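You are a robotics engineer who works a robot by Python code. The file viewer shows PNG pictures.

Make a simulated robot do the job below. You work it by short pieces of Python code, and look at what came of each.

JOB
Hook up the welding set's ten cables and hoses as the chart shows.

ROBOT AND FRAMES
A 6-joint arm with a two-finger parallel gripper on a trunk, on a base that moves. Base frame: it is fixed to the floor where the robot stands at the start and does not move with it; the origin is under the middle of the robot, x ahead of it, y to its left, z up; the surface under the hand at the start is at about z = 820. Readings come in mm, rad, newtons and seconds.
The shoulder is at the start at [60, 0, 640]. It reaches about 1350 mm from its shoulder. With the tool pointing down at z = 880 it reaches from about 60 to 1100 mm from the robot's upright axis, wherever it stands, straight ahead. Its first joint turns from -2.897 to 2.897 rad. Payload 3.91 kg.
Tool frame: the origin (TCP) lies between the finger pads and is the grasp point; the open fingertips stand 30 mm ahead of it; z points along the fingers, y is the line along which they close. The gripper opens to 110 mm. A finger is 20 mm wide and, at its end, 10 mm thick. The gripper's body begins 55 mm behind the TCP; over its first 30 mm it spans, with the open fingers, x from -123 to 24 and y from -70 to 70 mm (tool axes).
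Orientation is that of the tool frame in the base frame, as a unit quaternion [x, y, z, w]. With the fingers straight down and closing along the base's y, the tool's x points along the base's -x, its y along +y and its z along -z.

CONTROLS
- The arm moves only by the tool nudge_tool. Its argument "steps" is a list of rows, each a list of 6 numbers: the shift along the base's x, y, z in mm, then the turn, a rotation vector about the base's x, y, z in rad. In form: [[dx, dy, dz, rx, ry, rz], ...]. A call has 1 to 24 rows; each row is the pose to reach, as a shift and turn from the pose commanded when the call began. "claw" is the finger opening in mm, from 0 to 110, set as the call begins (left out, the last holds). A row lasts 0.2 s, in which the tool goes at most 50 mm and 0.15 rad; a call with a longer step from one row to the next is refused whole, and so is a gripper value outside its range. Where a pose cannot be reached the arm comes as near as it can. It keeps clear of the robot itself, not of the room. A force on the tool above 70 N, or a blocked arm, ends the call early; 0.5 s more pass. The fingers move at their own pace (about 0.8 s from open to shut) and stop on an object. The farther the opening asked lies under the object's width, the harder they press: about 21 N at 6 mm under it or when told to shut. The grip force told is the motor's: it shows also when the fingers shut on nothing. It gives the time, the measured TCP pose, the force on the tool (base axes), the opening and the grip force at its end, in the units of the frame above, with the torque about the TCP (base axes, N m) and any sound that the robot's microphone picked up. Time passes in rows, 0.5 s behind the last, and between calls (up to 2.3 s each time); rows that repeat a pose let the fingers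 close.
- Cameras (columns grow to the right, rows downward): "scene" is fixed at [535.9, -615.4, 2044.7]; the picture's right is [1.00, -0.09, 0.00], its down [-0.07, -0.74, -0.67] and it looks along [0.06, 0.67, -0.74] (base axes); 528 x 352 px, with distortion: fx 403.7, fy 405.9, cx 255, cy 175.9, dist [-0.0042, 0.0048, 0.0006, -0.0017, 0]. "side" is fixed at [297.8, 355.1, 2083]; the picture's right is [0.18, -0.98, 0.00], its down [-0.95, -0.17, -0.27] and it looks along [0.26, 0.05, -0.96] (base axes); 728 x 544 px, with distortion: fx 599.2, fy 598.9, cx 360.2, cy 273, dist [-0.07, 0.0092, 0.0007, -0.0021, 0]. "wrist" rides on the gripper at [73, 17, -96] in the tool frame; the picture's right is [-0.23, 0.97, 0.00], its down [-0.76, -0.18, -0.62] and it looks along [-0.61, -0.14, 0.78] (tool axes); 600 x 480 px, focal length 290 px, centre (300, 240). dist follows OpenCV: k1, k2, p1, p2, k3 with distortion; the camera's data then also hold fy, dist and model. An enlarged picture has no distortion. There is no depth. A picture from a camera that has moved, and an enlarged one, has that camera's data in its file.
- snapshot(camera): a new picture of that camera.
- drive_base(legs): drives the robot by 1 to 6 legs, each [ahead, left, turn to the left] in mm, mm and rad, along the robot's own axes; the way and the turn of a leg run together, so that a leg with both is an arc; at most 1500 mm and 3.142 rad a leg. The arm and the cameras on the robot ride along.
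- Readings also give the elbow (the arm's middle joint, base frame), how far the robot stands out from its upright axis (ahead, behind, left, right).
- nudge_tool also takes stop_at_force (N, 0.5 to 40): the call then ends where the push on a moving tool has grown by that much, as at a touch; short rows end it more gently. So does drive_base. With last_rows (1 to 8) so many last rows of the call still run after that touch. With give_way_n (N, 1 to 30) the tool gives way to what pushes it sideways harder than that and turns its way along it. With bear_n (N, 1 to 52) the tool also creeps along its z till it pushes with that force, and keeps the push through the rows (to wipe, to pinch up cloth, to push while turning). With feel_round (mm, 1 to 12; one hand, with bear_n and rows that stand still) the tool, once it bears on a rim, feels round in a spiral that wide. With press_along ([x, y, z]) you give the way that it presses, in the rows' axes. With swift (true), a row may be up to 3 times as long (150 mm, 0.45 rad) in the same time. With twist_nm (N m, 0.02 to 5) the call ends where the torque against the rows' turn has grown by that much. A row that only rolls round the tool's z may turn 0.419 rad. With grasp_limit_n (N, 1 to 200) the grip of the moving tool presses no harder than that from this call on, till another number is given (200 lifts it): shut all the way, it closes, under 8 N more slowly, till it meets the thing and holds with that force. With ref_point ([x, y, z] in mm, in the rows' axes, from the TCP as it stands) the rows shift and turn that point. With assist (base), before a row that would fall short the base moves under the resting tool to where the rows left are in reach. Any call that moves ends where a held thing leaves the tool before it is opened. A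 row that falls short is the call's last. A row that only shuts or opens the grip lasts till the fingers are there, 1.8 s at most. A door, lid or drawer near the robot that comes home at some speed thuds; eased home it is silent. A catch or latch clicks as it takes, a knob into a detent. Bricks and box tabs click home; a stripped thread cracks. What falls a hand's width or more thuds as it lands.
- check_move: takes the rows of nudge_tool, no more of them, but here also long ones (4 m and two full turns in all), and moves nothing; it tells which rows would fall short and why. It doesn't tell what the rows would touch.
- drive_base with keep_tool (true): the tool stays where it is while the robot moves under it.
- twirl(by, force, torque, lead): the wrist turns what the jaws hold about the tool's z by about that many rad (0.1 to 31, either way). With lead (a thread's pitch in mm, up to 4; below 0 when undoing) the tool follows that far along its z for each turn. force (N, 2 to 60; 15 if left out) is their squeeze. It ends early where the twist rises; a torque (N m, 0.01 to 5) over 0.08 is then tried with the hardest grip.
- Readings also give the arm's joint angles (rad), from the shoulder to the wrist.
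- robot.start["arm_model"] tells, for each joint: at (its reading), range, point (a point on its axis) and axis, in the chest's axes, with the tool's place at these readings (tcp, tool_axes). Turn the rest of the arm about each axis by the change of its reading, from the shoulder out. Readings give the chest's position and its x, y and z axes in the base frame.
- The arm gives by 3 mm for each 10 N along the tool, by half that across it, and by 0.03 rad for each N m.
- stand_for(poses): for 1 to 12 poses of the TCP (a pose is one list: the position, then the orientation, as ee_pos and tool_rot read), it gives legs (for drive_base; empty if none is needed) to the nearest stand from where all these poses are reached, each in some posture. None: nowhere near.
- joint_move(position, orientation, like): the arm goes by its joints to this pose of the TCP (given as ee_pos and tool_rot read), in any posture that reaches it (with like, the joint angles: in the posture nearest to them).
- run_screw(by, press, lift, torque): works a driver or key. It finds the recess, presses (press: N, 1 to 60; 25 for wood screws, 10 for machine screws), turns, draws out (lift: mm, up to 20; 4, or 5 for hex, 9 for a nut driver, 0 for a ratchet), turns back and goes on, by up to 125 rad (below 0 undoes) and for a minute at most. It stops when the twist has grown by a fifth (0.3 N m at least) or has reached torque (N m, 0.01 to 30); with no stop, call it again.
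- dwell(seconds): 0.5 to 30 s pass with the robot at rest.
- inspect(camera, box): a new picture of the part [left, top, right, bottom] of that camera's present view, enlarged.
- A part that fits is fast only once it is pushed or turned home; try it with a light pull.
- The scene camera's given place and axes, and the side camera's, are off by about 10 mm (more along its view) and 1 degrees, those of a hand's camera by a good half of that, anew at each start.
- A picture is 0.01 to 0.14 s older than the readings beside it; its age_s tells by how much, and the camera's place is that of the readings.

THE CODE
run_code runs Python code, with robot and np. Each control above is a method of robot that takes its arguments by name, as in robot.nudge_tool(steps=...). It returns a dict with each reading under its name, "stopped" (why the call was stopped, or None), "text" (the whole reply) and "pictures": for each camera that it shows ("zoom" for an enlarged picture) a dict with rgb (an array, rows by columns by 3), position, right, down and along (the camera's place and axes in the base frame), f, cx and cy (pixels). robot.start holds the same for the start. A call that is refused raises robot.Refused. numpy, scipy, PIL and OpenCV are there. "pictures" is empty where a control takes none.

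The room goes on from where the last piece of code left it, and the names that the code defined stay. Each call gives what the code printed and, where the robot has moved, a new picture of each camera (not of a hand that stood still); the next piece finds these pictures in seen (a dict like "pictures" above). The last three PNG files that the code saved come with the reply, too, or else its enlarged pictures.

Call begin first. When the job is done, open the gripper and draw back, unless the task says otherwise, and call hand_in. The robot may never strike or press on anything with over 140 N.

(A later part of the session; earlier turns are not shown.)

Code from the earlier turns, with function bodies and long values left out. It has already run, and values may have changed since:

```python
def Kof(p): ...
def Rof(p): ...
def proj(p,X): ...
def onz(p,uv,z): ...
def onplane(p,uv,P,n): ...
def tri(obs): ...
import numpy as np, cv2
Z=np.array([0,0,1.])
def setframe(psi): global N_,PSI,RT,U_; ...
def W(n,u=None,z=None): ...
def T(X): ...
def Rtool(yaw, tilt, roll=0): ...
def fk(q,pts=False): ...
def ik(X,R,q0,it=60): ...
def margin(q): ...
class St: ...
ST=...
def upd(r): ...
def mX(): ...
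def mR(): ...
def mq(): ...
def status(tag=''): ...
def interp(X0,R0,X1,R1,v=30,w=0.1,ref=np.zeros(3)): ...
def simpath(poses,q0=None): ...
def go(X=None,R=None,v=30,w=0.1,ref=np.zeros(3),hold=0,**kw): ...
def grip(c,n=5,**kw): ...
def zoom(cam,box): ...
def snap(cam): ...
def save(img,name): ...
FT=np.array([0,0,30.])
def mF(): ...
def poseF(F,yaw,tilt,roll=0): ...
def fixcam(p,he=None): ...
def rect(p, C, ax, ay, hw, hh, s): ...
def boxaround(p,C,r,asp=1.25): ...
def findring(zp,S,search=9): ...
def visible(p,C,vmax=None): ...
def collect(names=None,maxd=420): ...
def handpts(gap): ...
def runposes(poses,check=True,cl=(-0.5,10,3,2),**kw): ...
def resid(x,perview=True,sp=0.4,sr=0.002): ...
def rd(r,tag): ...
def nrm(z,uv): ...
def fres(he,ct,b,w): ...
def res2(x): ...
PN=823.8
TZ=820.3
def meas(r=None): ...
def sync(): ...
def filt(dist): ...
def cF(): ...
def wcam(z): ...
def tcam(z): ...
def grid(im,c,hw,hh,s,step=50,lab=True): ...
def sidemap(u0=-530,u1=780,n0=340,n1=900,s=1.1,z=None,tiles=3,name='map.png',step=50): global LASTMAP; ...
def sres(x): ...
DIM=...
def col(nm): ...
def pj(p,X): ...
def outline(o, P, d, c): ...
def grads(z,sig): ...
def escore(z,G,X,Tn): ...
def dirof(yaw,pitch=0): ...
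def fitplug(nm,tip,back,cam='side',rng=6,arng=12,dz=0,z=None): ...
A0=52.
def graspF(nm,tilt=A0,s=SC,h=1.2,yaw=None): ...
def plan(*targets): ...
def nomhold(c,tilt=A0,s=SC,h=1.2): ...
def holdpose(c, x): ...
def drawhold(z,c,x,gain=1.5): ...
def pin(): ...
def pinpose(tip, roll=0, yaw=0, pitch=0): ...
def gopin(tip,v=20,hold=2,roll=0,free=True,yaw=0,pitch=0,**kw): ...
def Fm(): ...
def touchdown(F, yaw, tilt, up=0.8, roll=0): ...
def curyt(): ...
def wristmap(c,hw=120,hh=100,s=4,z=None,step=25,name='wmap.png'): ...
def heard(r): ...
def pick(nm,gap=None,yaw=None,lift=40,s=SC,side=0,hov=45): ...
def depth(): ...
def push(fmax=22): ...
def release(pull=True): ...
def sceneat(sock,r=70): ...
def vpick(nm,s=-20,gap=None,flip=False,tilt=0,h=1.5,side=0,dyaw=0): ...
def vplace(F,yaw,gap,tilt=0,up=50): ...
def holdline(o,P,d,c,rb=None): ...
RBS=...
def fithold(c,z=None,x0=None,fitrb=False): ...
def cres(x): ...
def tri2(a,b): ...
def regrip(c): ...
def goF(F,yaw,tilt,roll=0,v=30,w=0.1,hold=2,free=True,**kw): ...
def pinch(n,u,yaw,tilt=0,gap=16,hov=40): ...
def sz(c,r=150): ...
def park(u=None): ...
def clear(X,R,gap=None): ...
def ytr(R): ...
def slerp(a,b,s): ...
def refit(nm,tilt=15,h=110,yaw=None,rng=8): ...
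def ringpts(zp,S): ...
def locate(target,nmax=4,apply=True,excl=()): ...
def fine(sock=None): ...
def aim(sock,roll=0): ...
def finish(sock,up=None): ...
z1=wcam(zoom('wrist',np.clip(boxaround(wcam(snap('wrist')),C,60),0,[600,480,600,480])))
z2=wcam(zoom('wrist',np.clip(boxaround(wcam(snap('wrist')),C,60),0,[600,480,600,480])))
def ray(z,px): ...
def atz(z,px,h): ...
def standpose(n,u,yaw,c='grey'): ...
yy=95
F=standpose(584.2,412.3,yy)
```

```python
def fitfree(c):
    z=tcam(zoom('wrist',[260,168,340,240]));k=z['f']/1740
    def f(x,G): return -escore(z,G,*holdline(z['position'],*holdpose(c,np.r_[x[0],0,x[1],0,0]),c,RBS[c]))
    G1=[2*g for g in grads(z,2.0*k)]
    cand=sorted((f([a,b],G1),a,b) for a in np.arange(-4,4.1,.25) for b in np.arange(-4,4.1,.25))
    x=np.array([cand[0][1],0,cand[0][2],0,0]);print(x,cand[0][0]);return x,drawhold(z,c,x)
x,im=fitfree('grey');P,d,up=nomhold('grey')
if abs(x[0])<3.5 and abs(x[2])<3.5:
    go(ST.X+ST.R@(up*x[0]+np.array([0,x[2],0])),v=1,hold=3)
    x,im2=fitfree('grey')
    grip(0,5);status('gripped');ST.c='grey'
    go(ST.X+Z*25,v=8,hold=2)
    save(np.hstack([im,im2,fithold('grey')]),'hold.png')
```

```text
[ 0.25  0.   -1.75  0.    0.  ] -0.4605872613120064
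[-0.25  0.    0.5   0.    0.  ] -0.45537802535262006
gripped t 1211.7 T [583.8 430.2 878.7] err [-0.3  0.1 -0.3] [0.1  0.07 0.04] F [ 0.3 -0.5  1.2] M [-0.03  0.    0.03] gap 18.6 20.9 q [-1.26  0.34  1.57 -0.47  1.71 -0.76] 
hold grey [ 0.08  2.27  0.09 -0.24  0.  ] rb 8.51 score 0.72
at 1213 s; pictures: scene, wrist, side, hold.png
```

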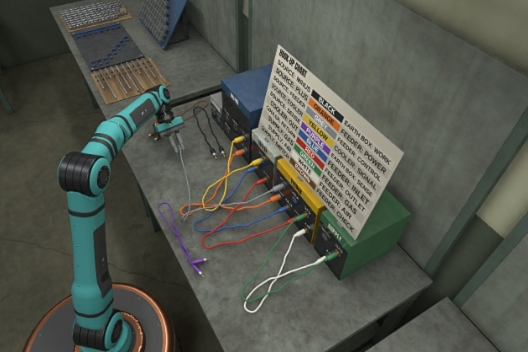

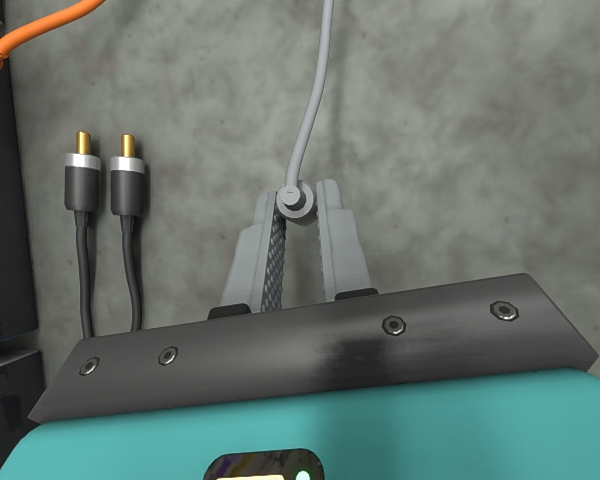

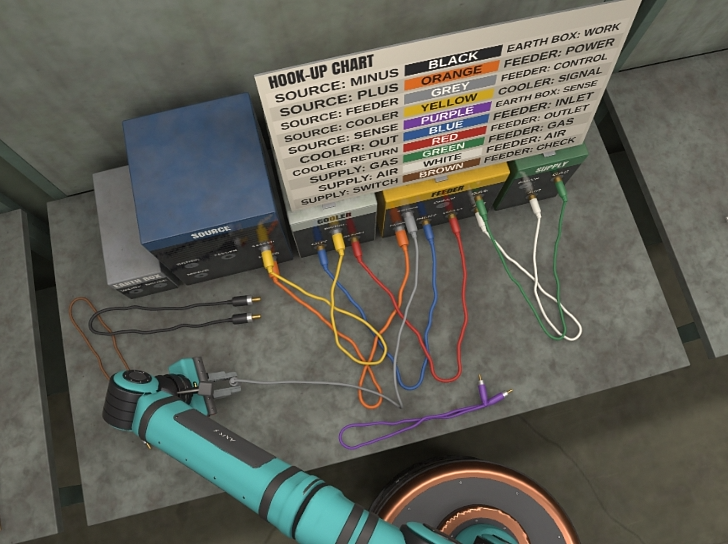

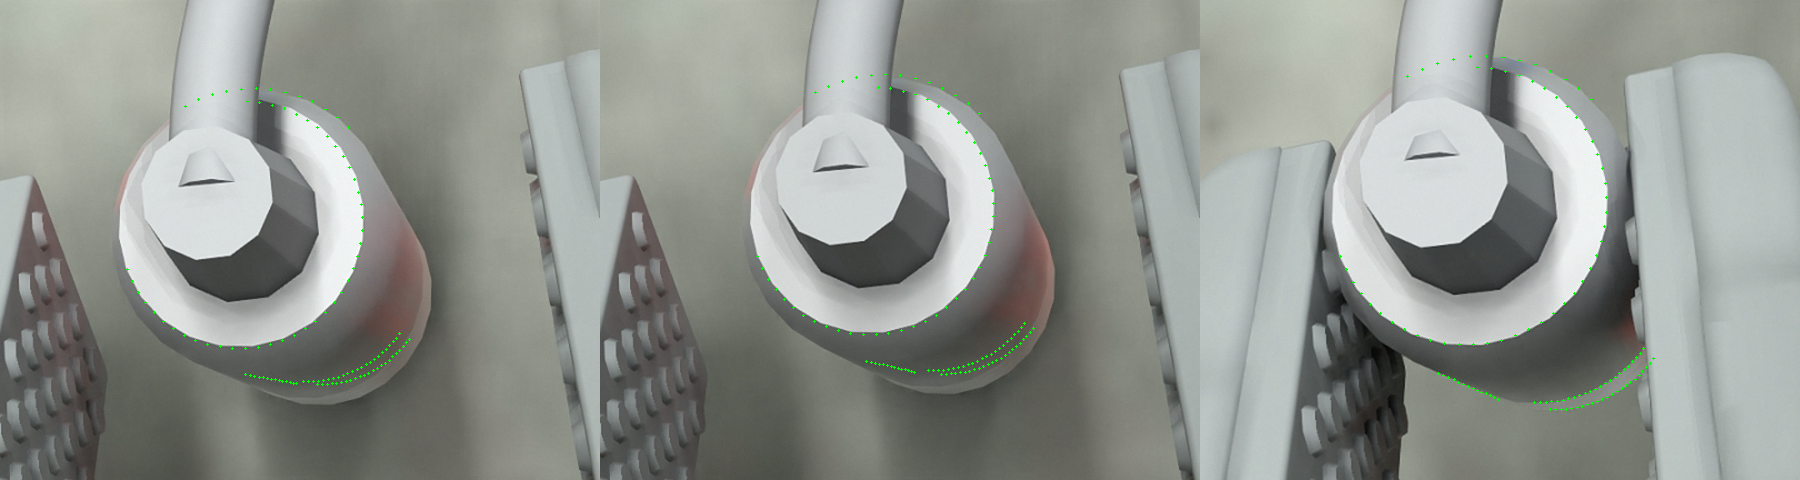

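```python
goF([590,410,920],80,10,v=15,w=.08,hold=0)
goF([610,400,920],55,A0,v=15,w=.08,hold=2)
fithold('grey',x0=ST.hold)
goF([610,400,870],55,A0,v=12,hold=2)
save(regrip('grey'),'hold.png')
goF(cF()+[0,0,40],55,A0,v=12,hold=2)
```

```text
hold grey [ 0.19  1.82  0.11 -0.    0.  ] rb 8.44 score 0.64
touch True 1.6238582265210653
touch True -0.34995634096253525
regripped t 1228.4 T [595.6 381.1 846.9] err [-0.  -0.1 -0.6] [-0.14  0.12  0.29] F [ 0.  -0.4 -0.7] M [-0.02 -0.01  0.02] gap 18.4 21.8 q [-0.97 -0.01  2.16  1.18  0.34 -1.42] 
hold grey [0.31 0.14 0.13 0.62 0.  ] rb 8.40 score 0.64
at 1230 s; pictures: scene, wrist, side, hold.png
```

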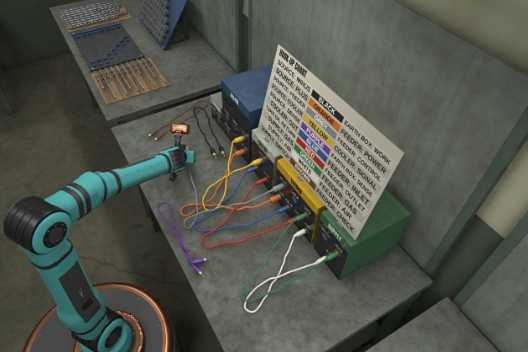

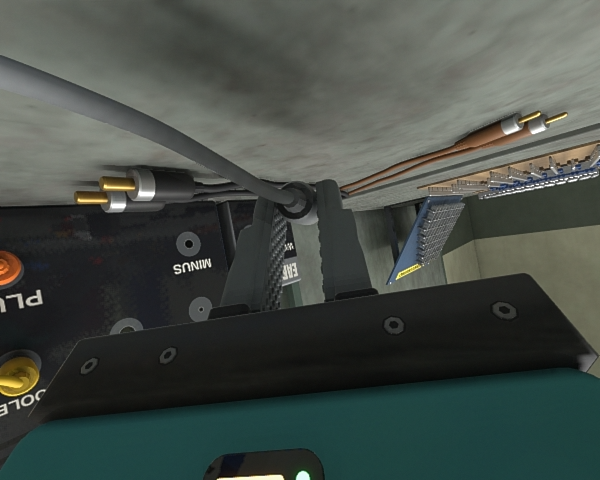

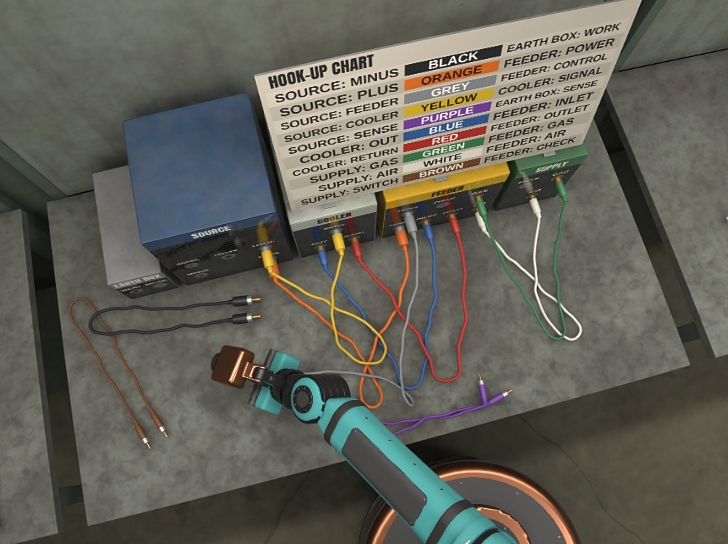

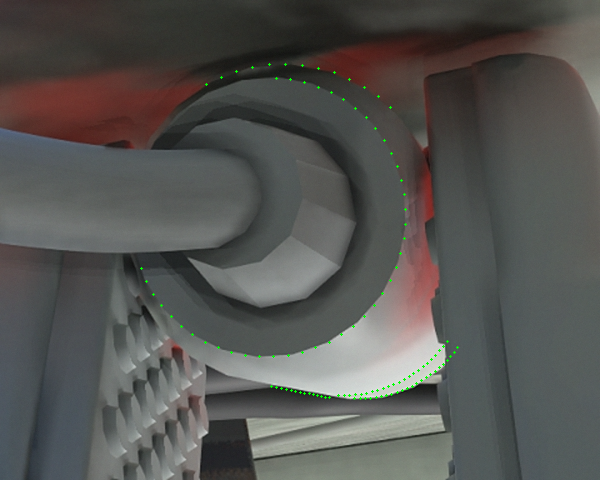

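```python
goF([630,390,970],45,A0,v=20,w=.06,hold=0)
goF([690,375,980],10,A0,v=15,w=.06,hold=0)
goF([750,366,965],0,A0,v=15,w=.06,hold=2);status()
save(sz([640,200,880],260),'look.png')
save(fithold('grey',x0=ST.hold),'hold.png')
```

```text
t 1235.8 T [726.6 364.8 983.4] err [ 0.1 -0.3 -0. ] [-0.02 -0.04  0.18] F [ 0.2 -0.4 -1. ] M [-0.02  0.01  0.03] gap 18.4 20.4 q [-1.08  0.09  1.77 -0.87  0.68  1.18] 
hold grey [0.28 0.45 0.01 0.28 0.  ] rb 8.40 score 0.65
at 1236 s; pictures: scene, wrist, side, look.png, hold.png
```

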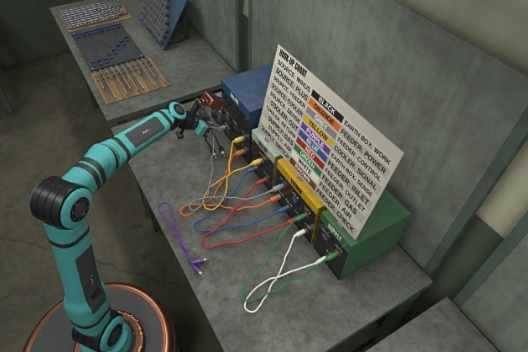

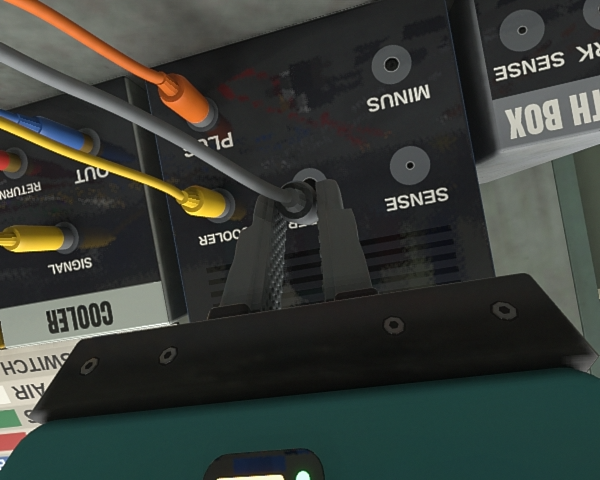

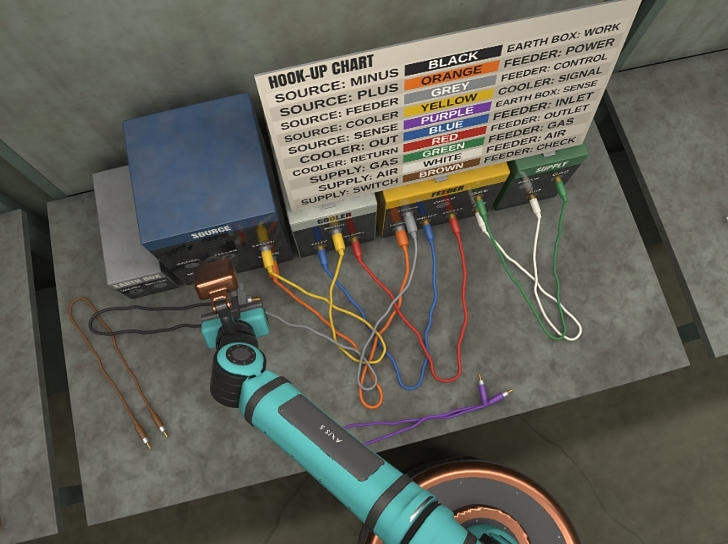

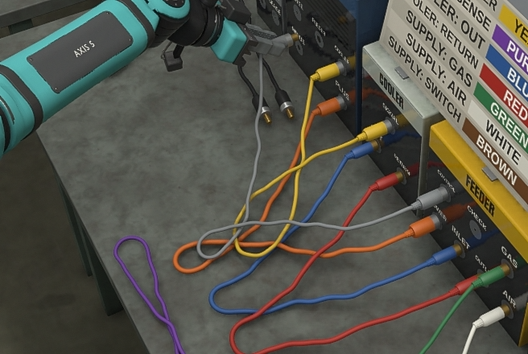

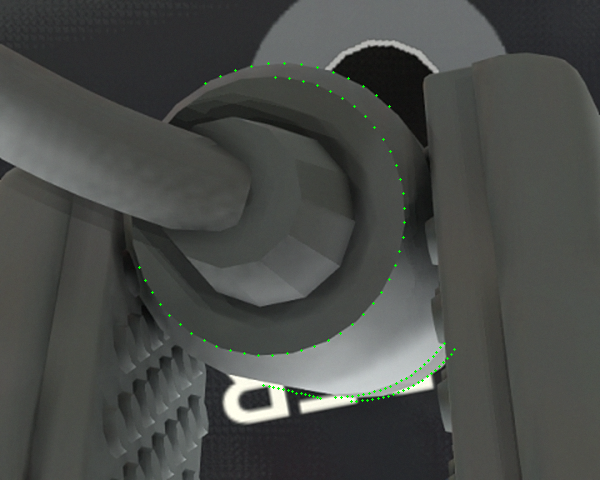

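```python
ok=finish('sFEEDER');print(ok)
```

```text
hold grey [0.28 0.45 0.01 0.29 0.  ] rb 8.41 score 0.66
hold grey [0.2  0.18 0.12 0.71 0.  ] rb 8.40 score 0.70
locate [ 1.2  -0.23  0.67  1.84] {'sFEEDER': (26, 35), 'sCOOLER': (73, 85), 'sSENSE': (76, 120), 'sPLUS': (30, 68)}
pin [-3.39 -0.17 -0.56]
locate [-0.13  0.06  0.08 -1.29] {'sFEEDER': (24, 38), 'sCOOLER': (69, 82), 'sSENSE': (84, 120), 'sPLUS': (30, 67)}
pin [-4.13  0.03 -0.03]
first [ 3.8 -0.3 -0. ] [-4.4 -0.8  0. ] None
  cmd 9.0 [ 4.6 -0.4 -0.7] [-8.1 -1.5 -1.4] 0.21 []
  cmd 11.0 [ 6.4  0.8 -0.9] [-11.   -0.3  -1.7] 0.32 []
  cmd 13.0 [ 9.6  1.8 -0.9] [-10.5  -0.   -0.3] 0.16 []
  cmd 15.0 [ 9.4  0.4 -0.1] [-9.9  0.  -2.2] 0.26 ['heard: snap']
  cmd 17.0 [ 9.5  0.4 -0.1] [-15.2  -0.9  -1.9] 0.3 []
snap True
pull 2 [10.9  1.4 -1.4] [ 4.   1.2 -0.2] []
released t 1252.1 T [767.6 367.7 992.5] err [-0.1  1.8 -0.2] [-0.24  0.05 -0.03] F [-0.4 -0.2  0.6] M [-0.02 -0.01 -0.02] gap 32.6 0.0 q [-1.04  0.15  1.68 -0.83  0.69  1.12] 
True
at 1254 s; pictures: scene, wrist, side, hold.png, look.png
```

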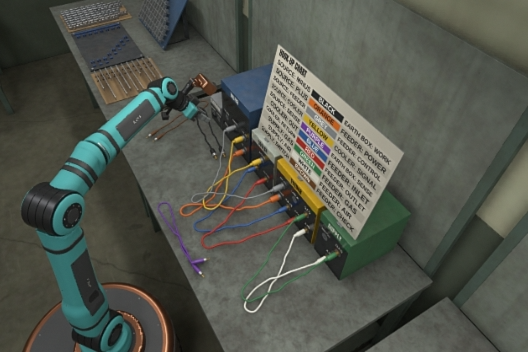

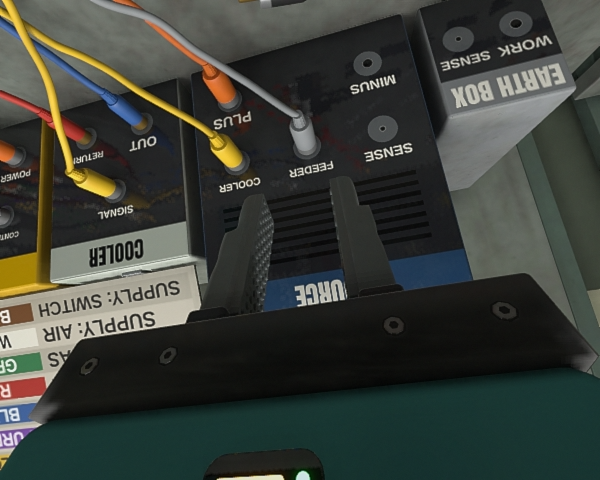

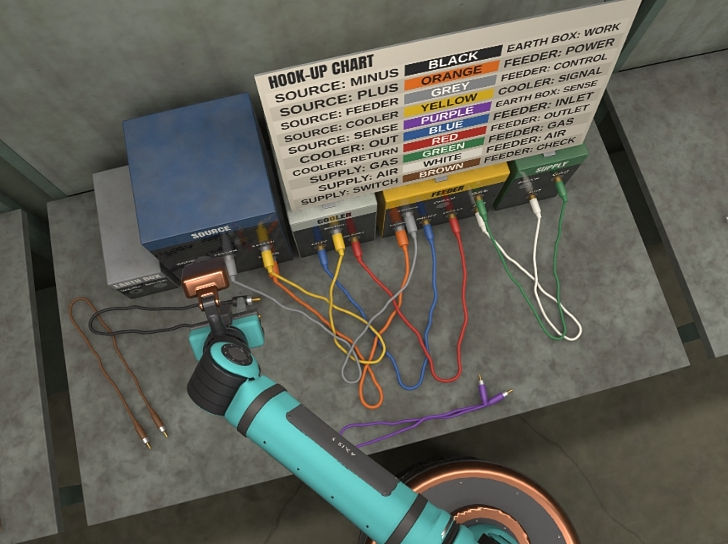

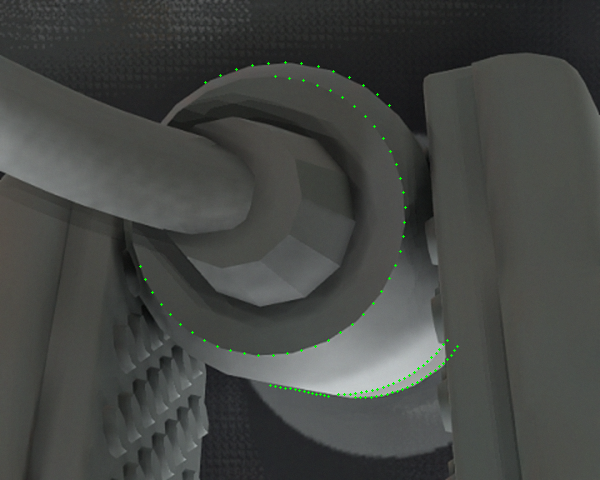

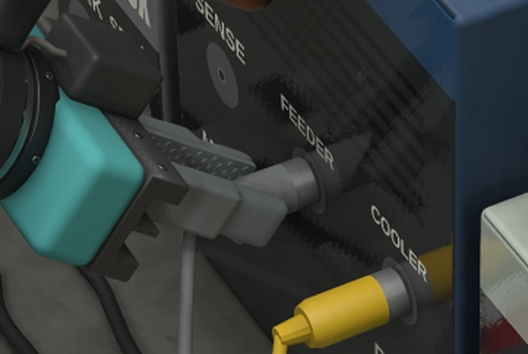

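```python
goF([640,560,1020],10,20,v=35,hold=0)
goF([760,700,930],0,8,v=30,hold=3)
wristmap((785,700),80,70,5)
```

```text
Traceback (most recent call last):
  File "code150", line 2, in <module>
    goF([760,700,930],0,8,v=30,hold=3)
    ~~~^^^^^^^^^^^^^^^^^^^^^^^^^^^^^^^
RuntimeError: clearance [108.3 190.5  82.8 -11.1]
at 1256 s; pictures: scene, wrist, side
```

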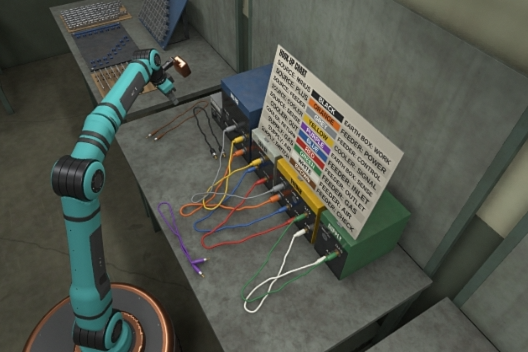

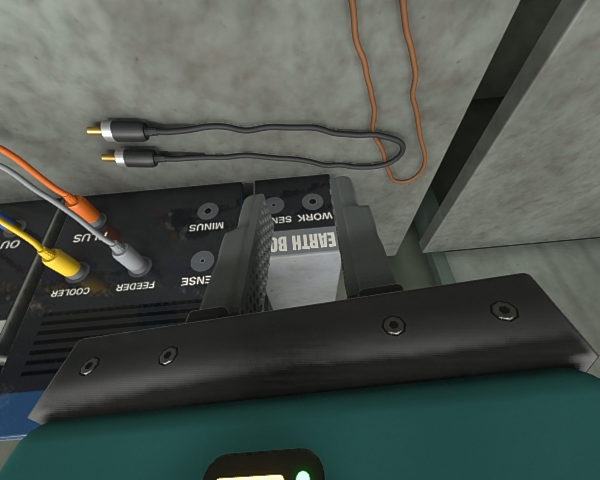

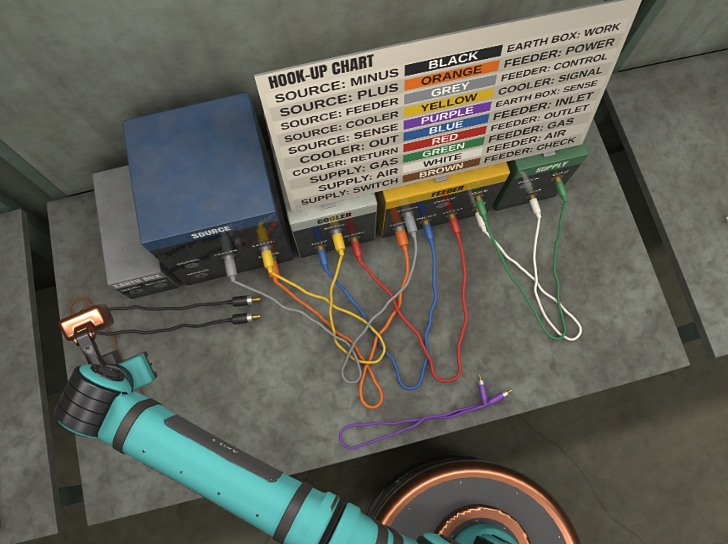

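```python
goF([640,715,980],0,10,v=35,hold=0)
goF([770,715,930],0,8,v=30,hold=3)
wristmap((785,700),80,70,5)
plan(([785,703,860],0,0),([785,703,822],0,0))
```

```text
[785 703 860] [0 0] margin 0.28 dq 0.04 [-1.21  0.91  0.5   0.    1.73  0.78] minJ6 1.73 [ 40. 115. 290.  15.]
[785 703 822] [0 0] margin 0.33 dq 0.07 [-1.21  0.88  0.63  0.    1.63  0.78] minJ6 1.63 [  2.  77. 290.  15.]
at 1259 s; pictures: scene, wrist, side, wmap.png
```

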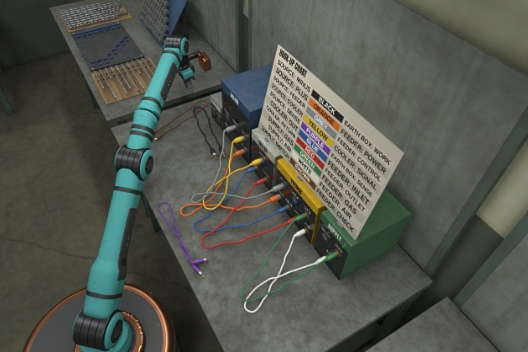

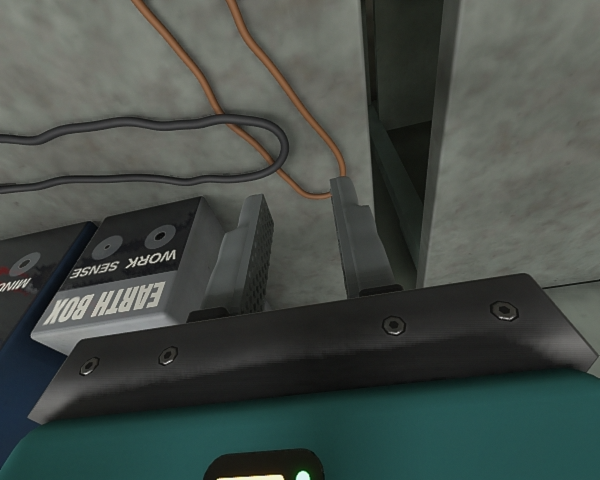

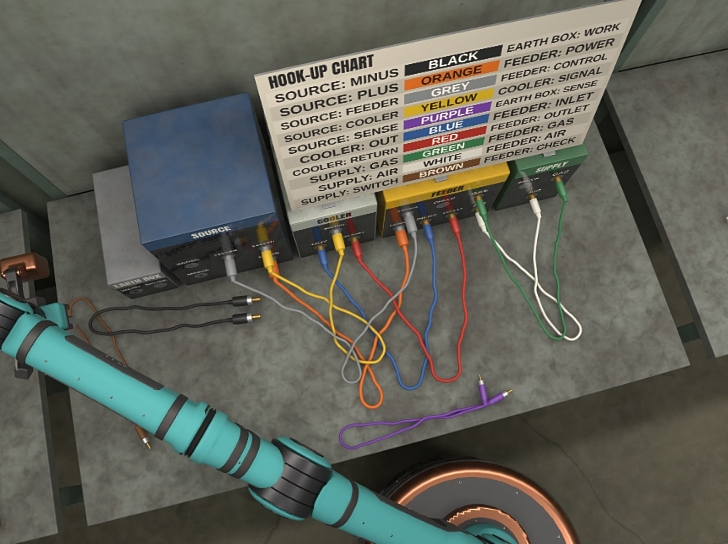

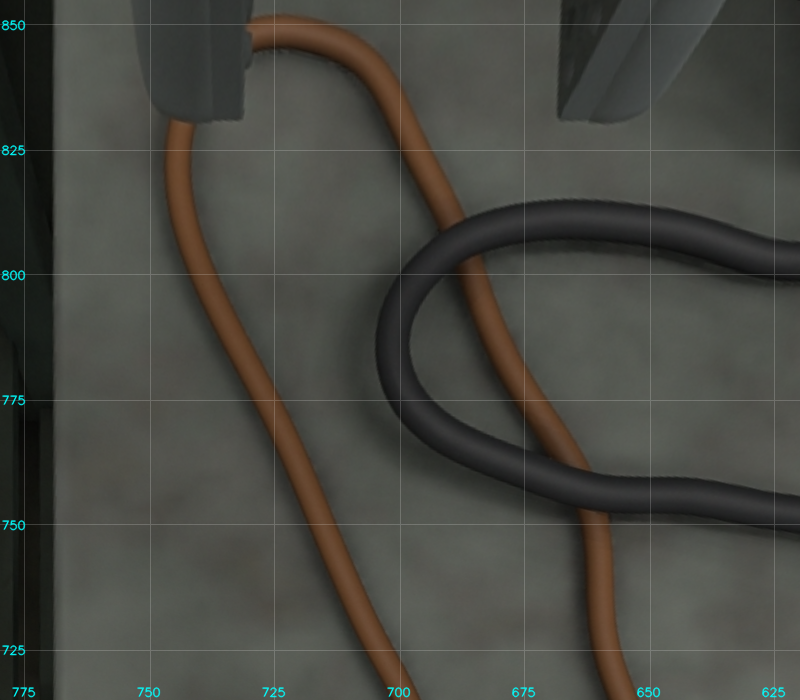

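```python
goF([782,701,870],15,0,v=20,hold=2,claw=18)
goF([782,700.5,TZ+18],15,0,v=10,hold=2)
r=goF([782,700.5,TZ+5.5],15,0,v=2,hold=1,stop_at_force=2.5,cl=(-5,6,3,2))
grip(0,5,cl=(-5,6,3,2));status('pinched')
goF([775,700,TZ+50],15,0,v=10,hold=2)
save(sz([760,640,850],150),'look.png')
plan(([690,700,880],30,0),([560,660,880],50,0),([450,560,870],70,0))
```

```text
Traceback (most recent call last):
  File "code152", line 1, in <module>
    goF([782,701,870],15,0,v=20,hold=2,claw=18)
    ~~~^^^^^^^^^^^^^^^^^^^^^^^^^^^^^^^^^^^^^^^^
RuntimeError: clearance [ 49.7 124.7 286.9   0.5]
at 1259 s; pictures: none, as the robot has not moved
```

```python
def clear(X,R,gap=None):
    gap=ST.r['finger_gap'] if gap is None else gap
    P,nf=handpts(gap);Q=T(X+P@R.T)
    back=np.where(Q[:,2]>1110,30,0)
    dn=np.where((Q[:,1]<624)&(Q[:,1]>-378),PN+back-Q[:,0],1085-Q[:,0])
    dz=np.where(Q[:,0]>370,Q[:,2]-TZ,999)
    return dz[:nf].min(),dz[nf:].min(),dn[:nf].min(),dn[nf:].min()
goF([782,701,870],15,0,v=20,hold=2,claw=18)
goF([782,700.5,TZ+18],15,0,v=10,hold=2)
r=goF([782,700.5,TZ+5.5],15,0,v=2,hold=1,stop_at_force=2.5,cl=(-5,6,3,2))
grip(0,5,cl=(-5,6,3,2));status('pinched')
goF([775,700,TZ+50],15,0,v=10,hold=2)
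save(sz([760,640,850],150),'look.png')
plan(([690,700,880],30,0),([560,660,880],50,0),([450,560,870],70,0))
```

```text
pinched t 1265.1 T [782.  701.1 854.5] err [-0.   0.6 -1.3] [-0.    0.    0.04] F [ 0.2 -1.  -0.1] M [-0.01  0.02  0.03] gap 7.5 21.9 q [-1.21  0.85  0.67 -0.    1.61  0.52] 
[690 700 880] [30  0] margin 0.34 dq 0.08 [-1.27  0.7   0.86  0.    1.58  0.33] minJ6 1.58 [ 52. 127. 316. 203.]
[560 660 880] [50  0] margin 0.47 dq 0.10 [-1.36  0.46  1.26  0.    1.42  0.06] minJ6 1.42 [ 60. 135. 402. 141.]
[450 560 870] [70  0] margin 0.61 dq 0.07 [-1.4   0.21  1.64  0.    1.29 -0.25] minJ6 1.29 [ 50. 125. 273. 212.]
at 1267 s; pictures: scene, wrist, side, look.png
```

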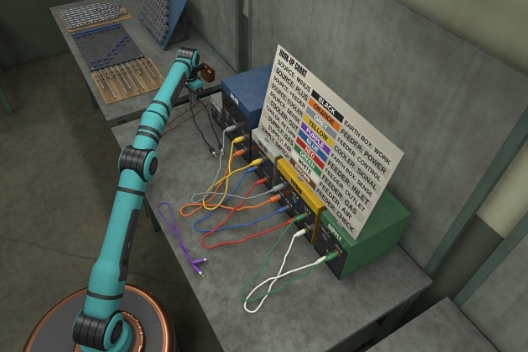

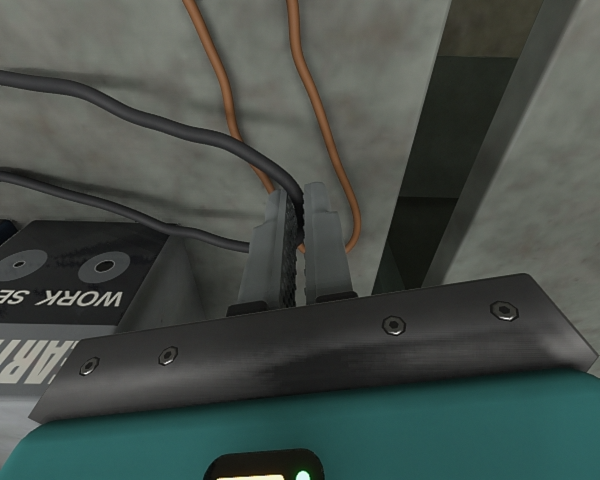

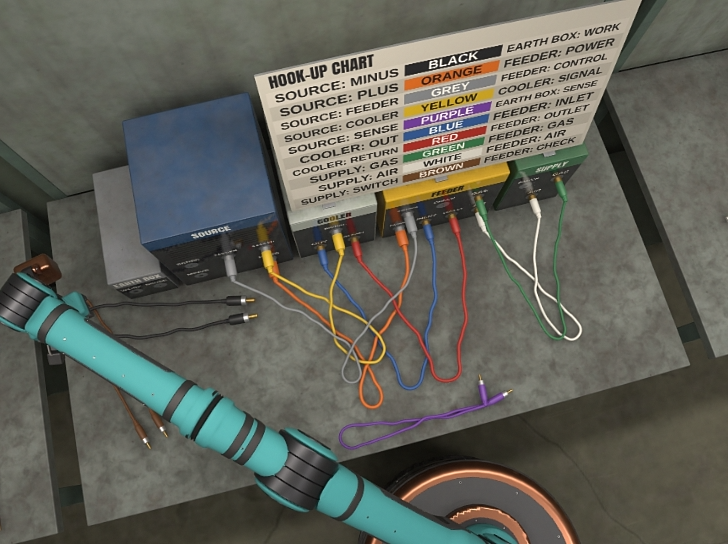

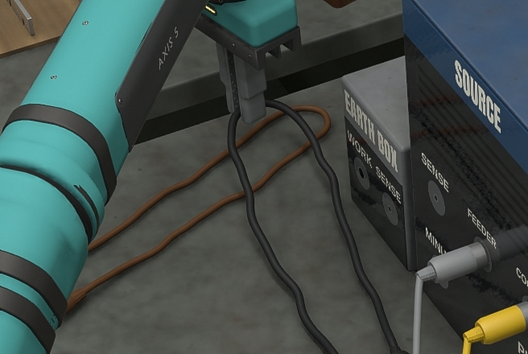

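```python
ims=[]
for F,y in (([690,710,915],30),([560,665,925],52),([445,580,920],72),([420,510,880],88)):
    r=goF(F,y,0,v=15,w=.06,hold=1);ims.append(sz([600,520,850],230))
save(np.vstack([np.hstack(ims[:2]),np.hstack(ims[2:])]),'look.png')
```

```text
at 1276 s; pictures: scene, wrist, side, look.png
```

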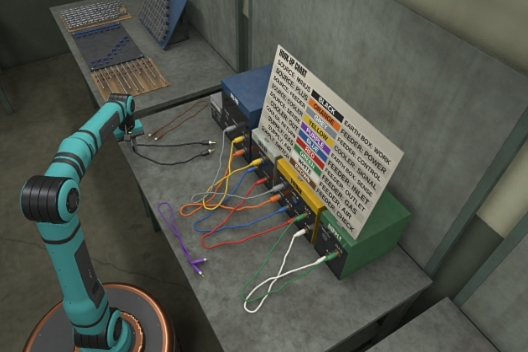

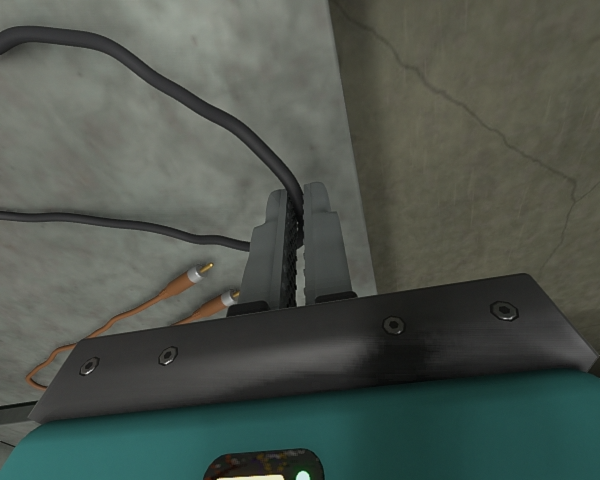

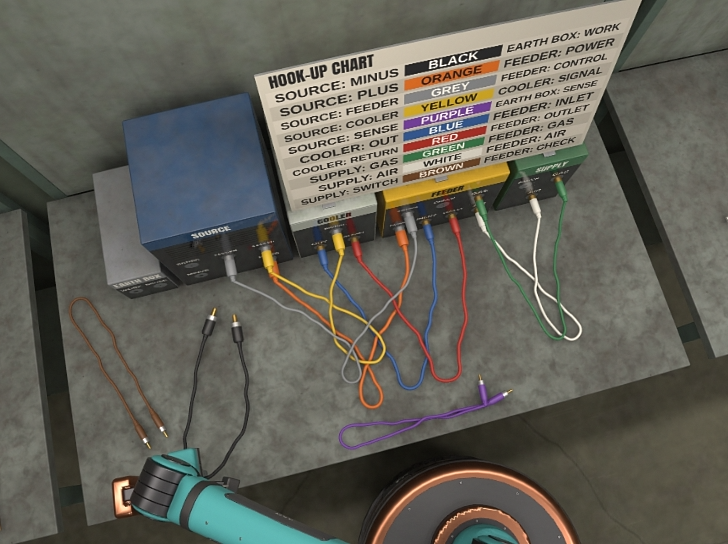

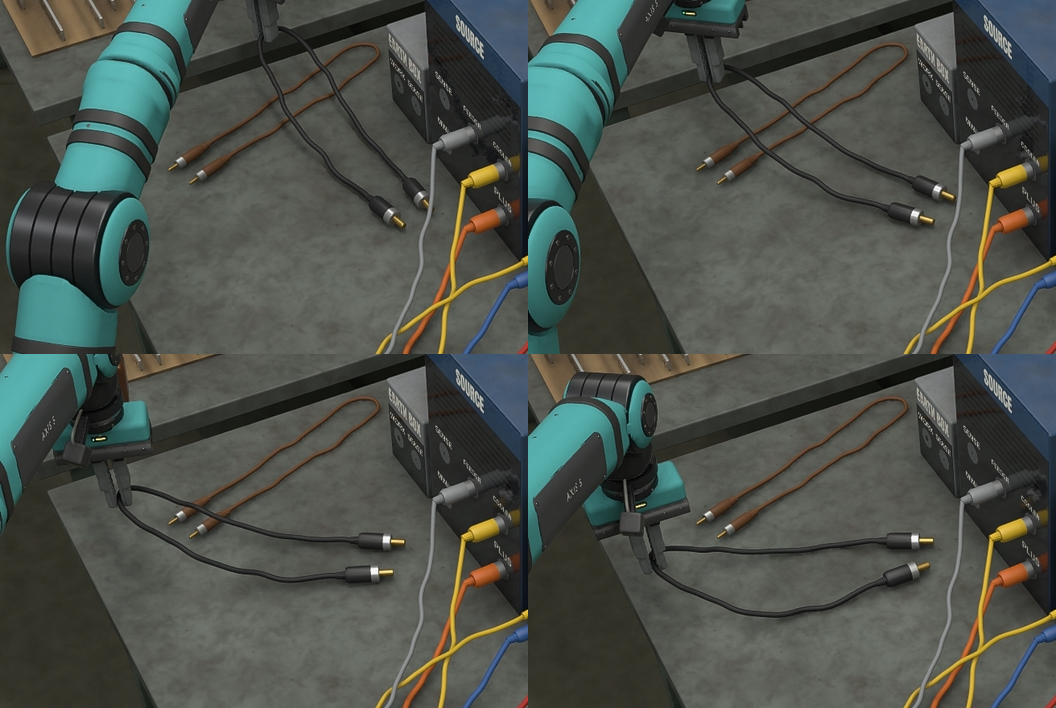

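```python
goF([412,515,TZ+14],80,0,v=10,hold=1)
r=goF([412,515,TZ+2.5],80,0,v=3,hold=1,stop_at_force=2.5,cl=(-5,6,3,2))
grip(18,3,cl=(-5,6,3,2));goF([412,515,900],80,0,v=15,hold=0,cl=(-5,6,3,2))
goF([330,760,1080],60,10,v=40,hold=1)
m=sidemap(250,780,370,900,s=1.8,tiles=1,step=50)
```

```text
at 1284 s; pictures: scene, wrist, side, map.png
```

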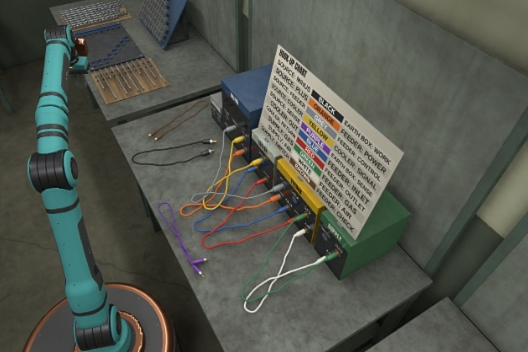

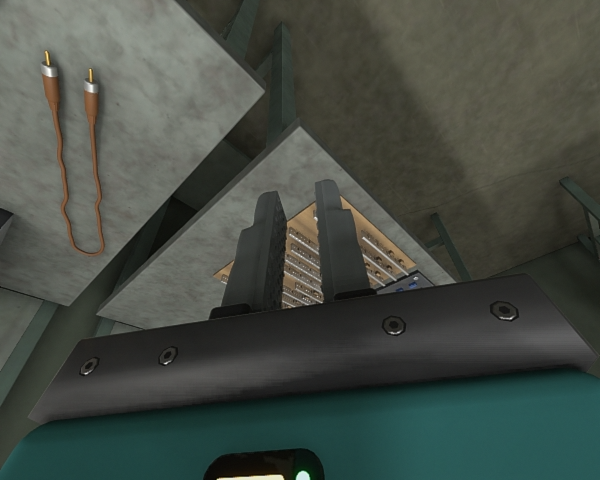

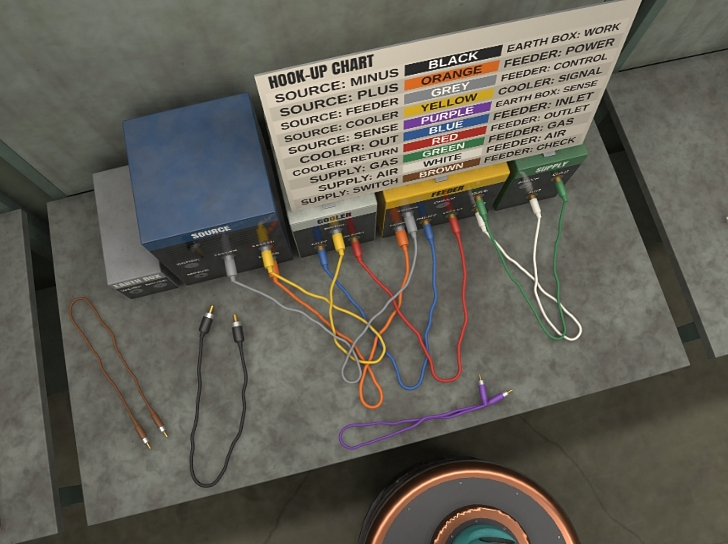

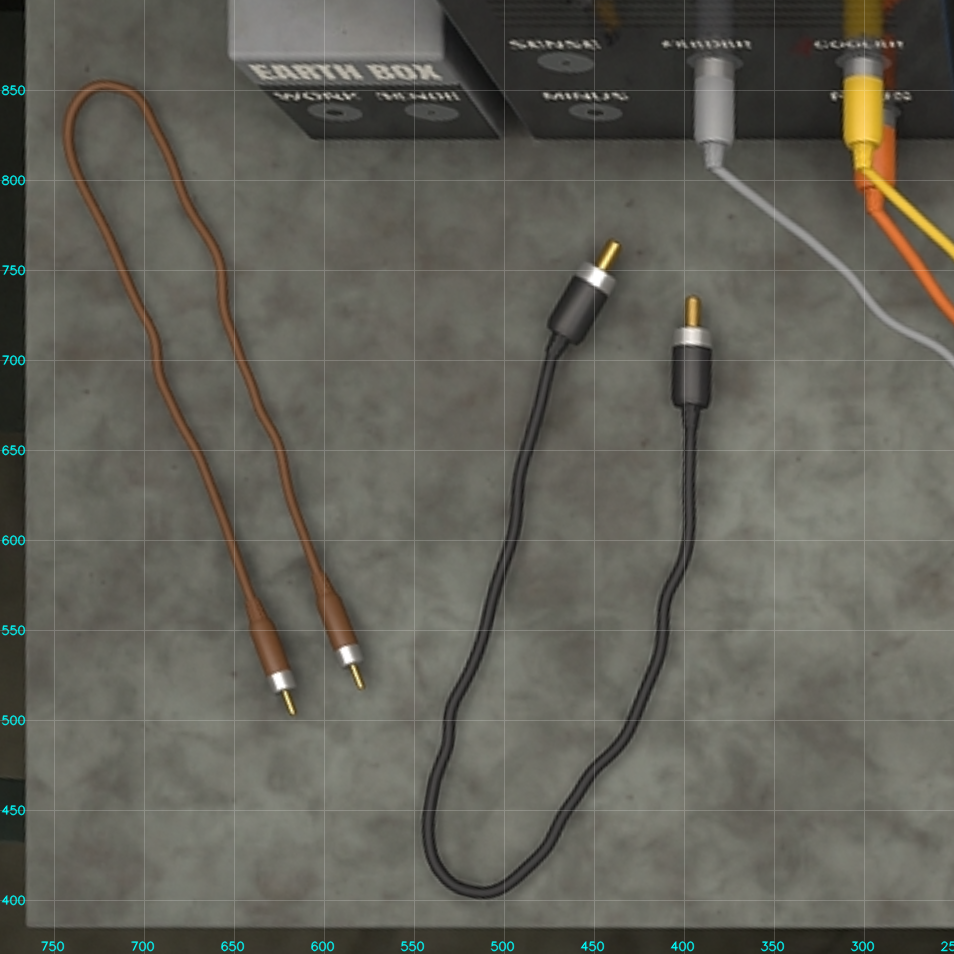

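```python
a=fitplug('black1',(766,438),(705,470),rng=6,arng=8)
goF([560,560,1020],0,25,v=40,hold=0)
goF([670,488,925],-28,30,v=30,hold=3)
b=fitplug('black1',(766,438),(705,470),cam='wrist',rng=6,arng=8);save(np.hstack([a,b]),'fit.png')
c=pick('black1',gap=34,lift=20)
if c is not None: save(np.hstack([c,fithold('black',x0=ST.hold)]),'hold.png')
plan(([725,520,875],-12,A0),([745,581,880],0,A0),([805,581,868],0,A0))
```

```text
black1 [748.9 446.2 831.3] -29.8 0.59
black1 [748.5 447.8 831.3] -30.0 0.45
touch True corner height -1.2 [ 0.9 -0.3  0.3]
gripped t 1295.0 T [707.2 469.8 847.3] err [ 1.3 -0.5  0.7] [-0.09  0.05 -0.31] F [ 1.2 -0.5  0.3] M [ 0.    0.   -0.01] gap 20.5 20.6 q [-1.27  0.36  1.66 -1.01  1.14  1.83] 
hold black [-0.56 -0.04  0.12  0.03  0.  ] rb 9.41 score 0.80
hold black [-0.55 -0.07  0.14  0.08  0.  ] rb 9.41 score 0.83
[725 520 875] [-12.  52.] margin 0.90 dq 0.05 [-1.3   0.33  1.63 -1.02  0.96  1.61] minJ6 0.96 [27. 47. 83. 69.]
[745 581 880] [ 0. 52.] margin 0.96 dq 0.06 [-1.3   0.38  1.55 -0.99  0.81  1.44] minJ6 0.81 [48. 69. 73. 65.]
[805 581 868] [ 0. 52.] margin 1.04 dq 0.03 [-1.24  0.45  1.47 -0.97  0.78  1.39] minJ6 0.78 [40. 61. 13.  5.]
at 1296 s; pictures: scene, wrist, side, fit.png, hold.png
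```

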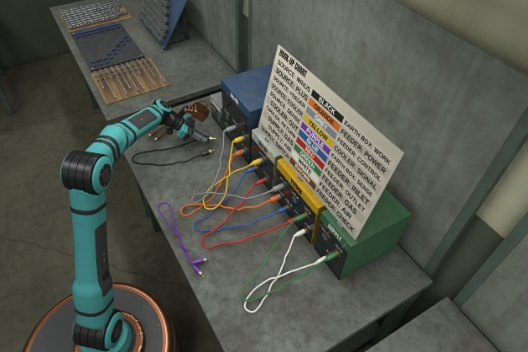

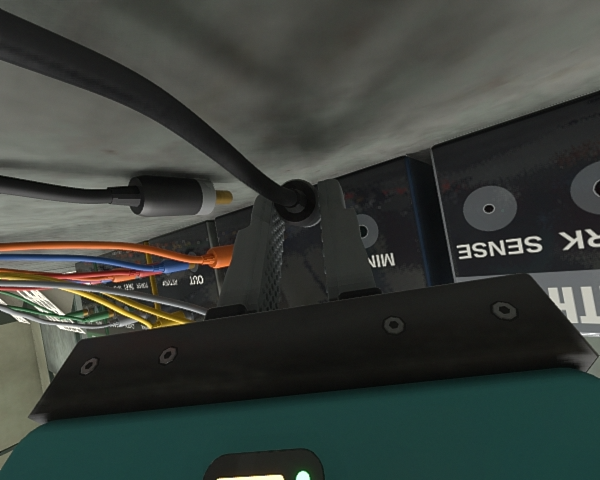

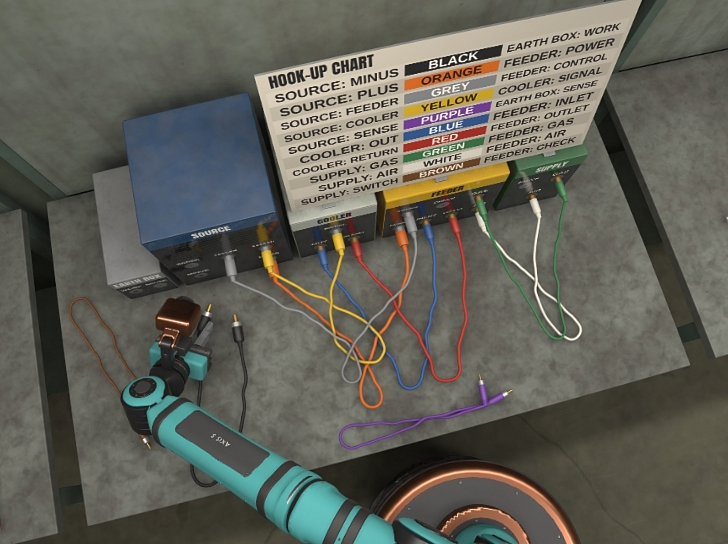

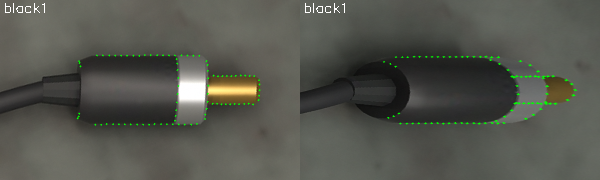

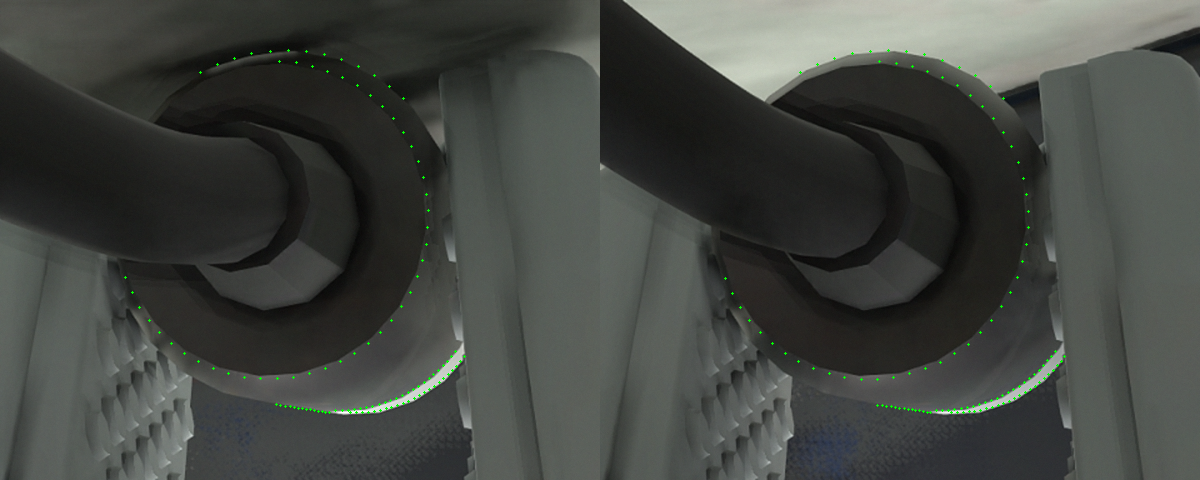

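```python
goF([725,520,875],-12,A0,v=15,w=.06,hold=0)
goF([745,581,885],0,A0,v=15,w=.06,hold=2)
save(sz([660,500,850],200),'a.png')
ok=finish('eWORK');print(ok)
```

```text
hold black [-0.56  0.    0.14  0.04  0.  ] rb 9.42 score 0.78
hold black [-0.57  0.05  0.11 -0.05  0.  ] rb 9.43 score 0.75
locate [ 0.58 -0.31  0.61  0.82] {'eWORK': (27, 39), 'eSENSE': (68, 70), 'sMINUS': (84, 120)}
pin [-3.84 -0.16  0.52]
locate [ 1.05  0.05 -0.81  0.73] {'eWORK': (26, 39), 'eSENSE': (71, 71), 'sMINUS': (87, 120)}
pin [-2.95  0.02 -0.71]
locate [0.94 0.11 0.39 0.48] {'eWORK': (27, 38), 'eSENSE': (70, 70), 'sMINUS': (90, 120)}
pin [-3.06  0.11  0.25]
first [ 2.4  1.2 -0.3] [-0.4  0.8 -1.4] None
  cmd 15.0 [10.6  1.1  0.7] [-5.   0.1 -4.2] 0.3 []
  cmd 17.0 [11.6  0.8 -1.5] [-8.7 -1.3 -5.1] 0.41 []
  cmd 19.0 [14.4  0.7  0.3] [-11.5  -0.9  -4.8] 0.49 []
  cmd 21.0 [14.3  0.6 -0.7] [-10.1  -1.   -4. ] 0.32 ['heard: snap']
  cmd 23.0 [17.1  0.9  0.3] [-10.1  -0.7  -3.1] 0.32 []
  cmd 25.0 [17.2  1.1  0.3] [-18.1  -3.   -4.1] 0.38 []
snap True
pull 2 [16.2  0.8 -0.1] [ 4.3  1.4 -2.4] []
released t 1318.8 T [766.7 581.1 918.6] err [-2.2  0.4  0.9] [0.04 0.23 0.27] F [ 0.6 -0.1 -0.1] M [ 0.02  0.   -0.03] gap 34.3 0.1 q [-1.25  0.41  1.46 -0.93  0.81  1.34] 
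True
at 1320 s; pictures: scene, wrist, side, a.png, hold.png, look.png
```

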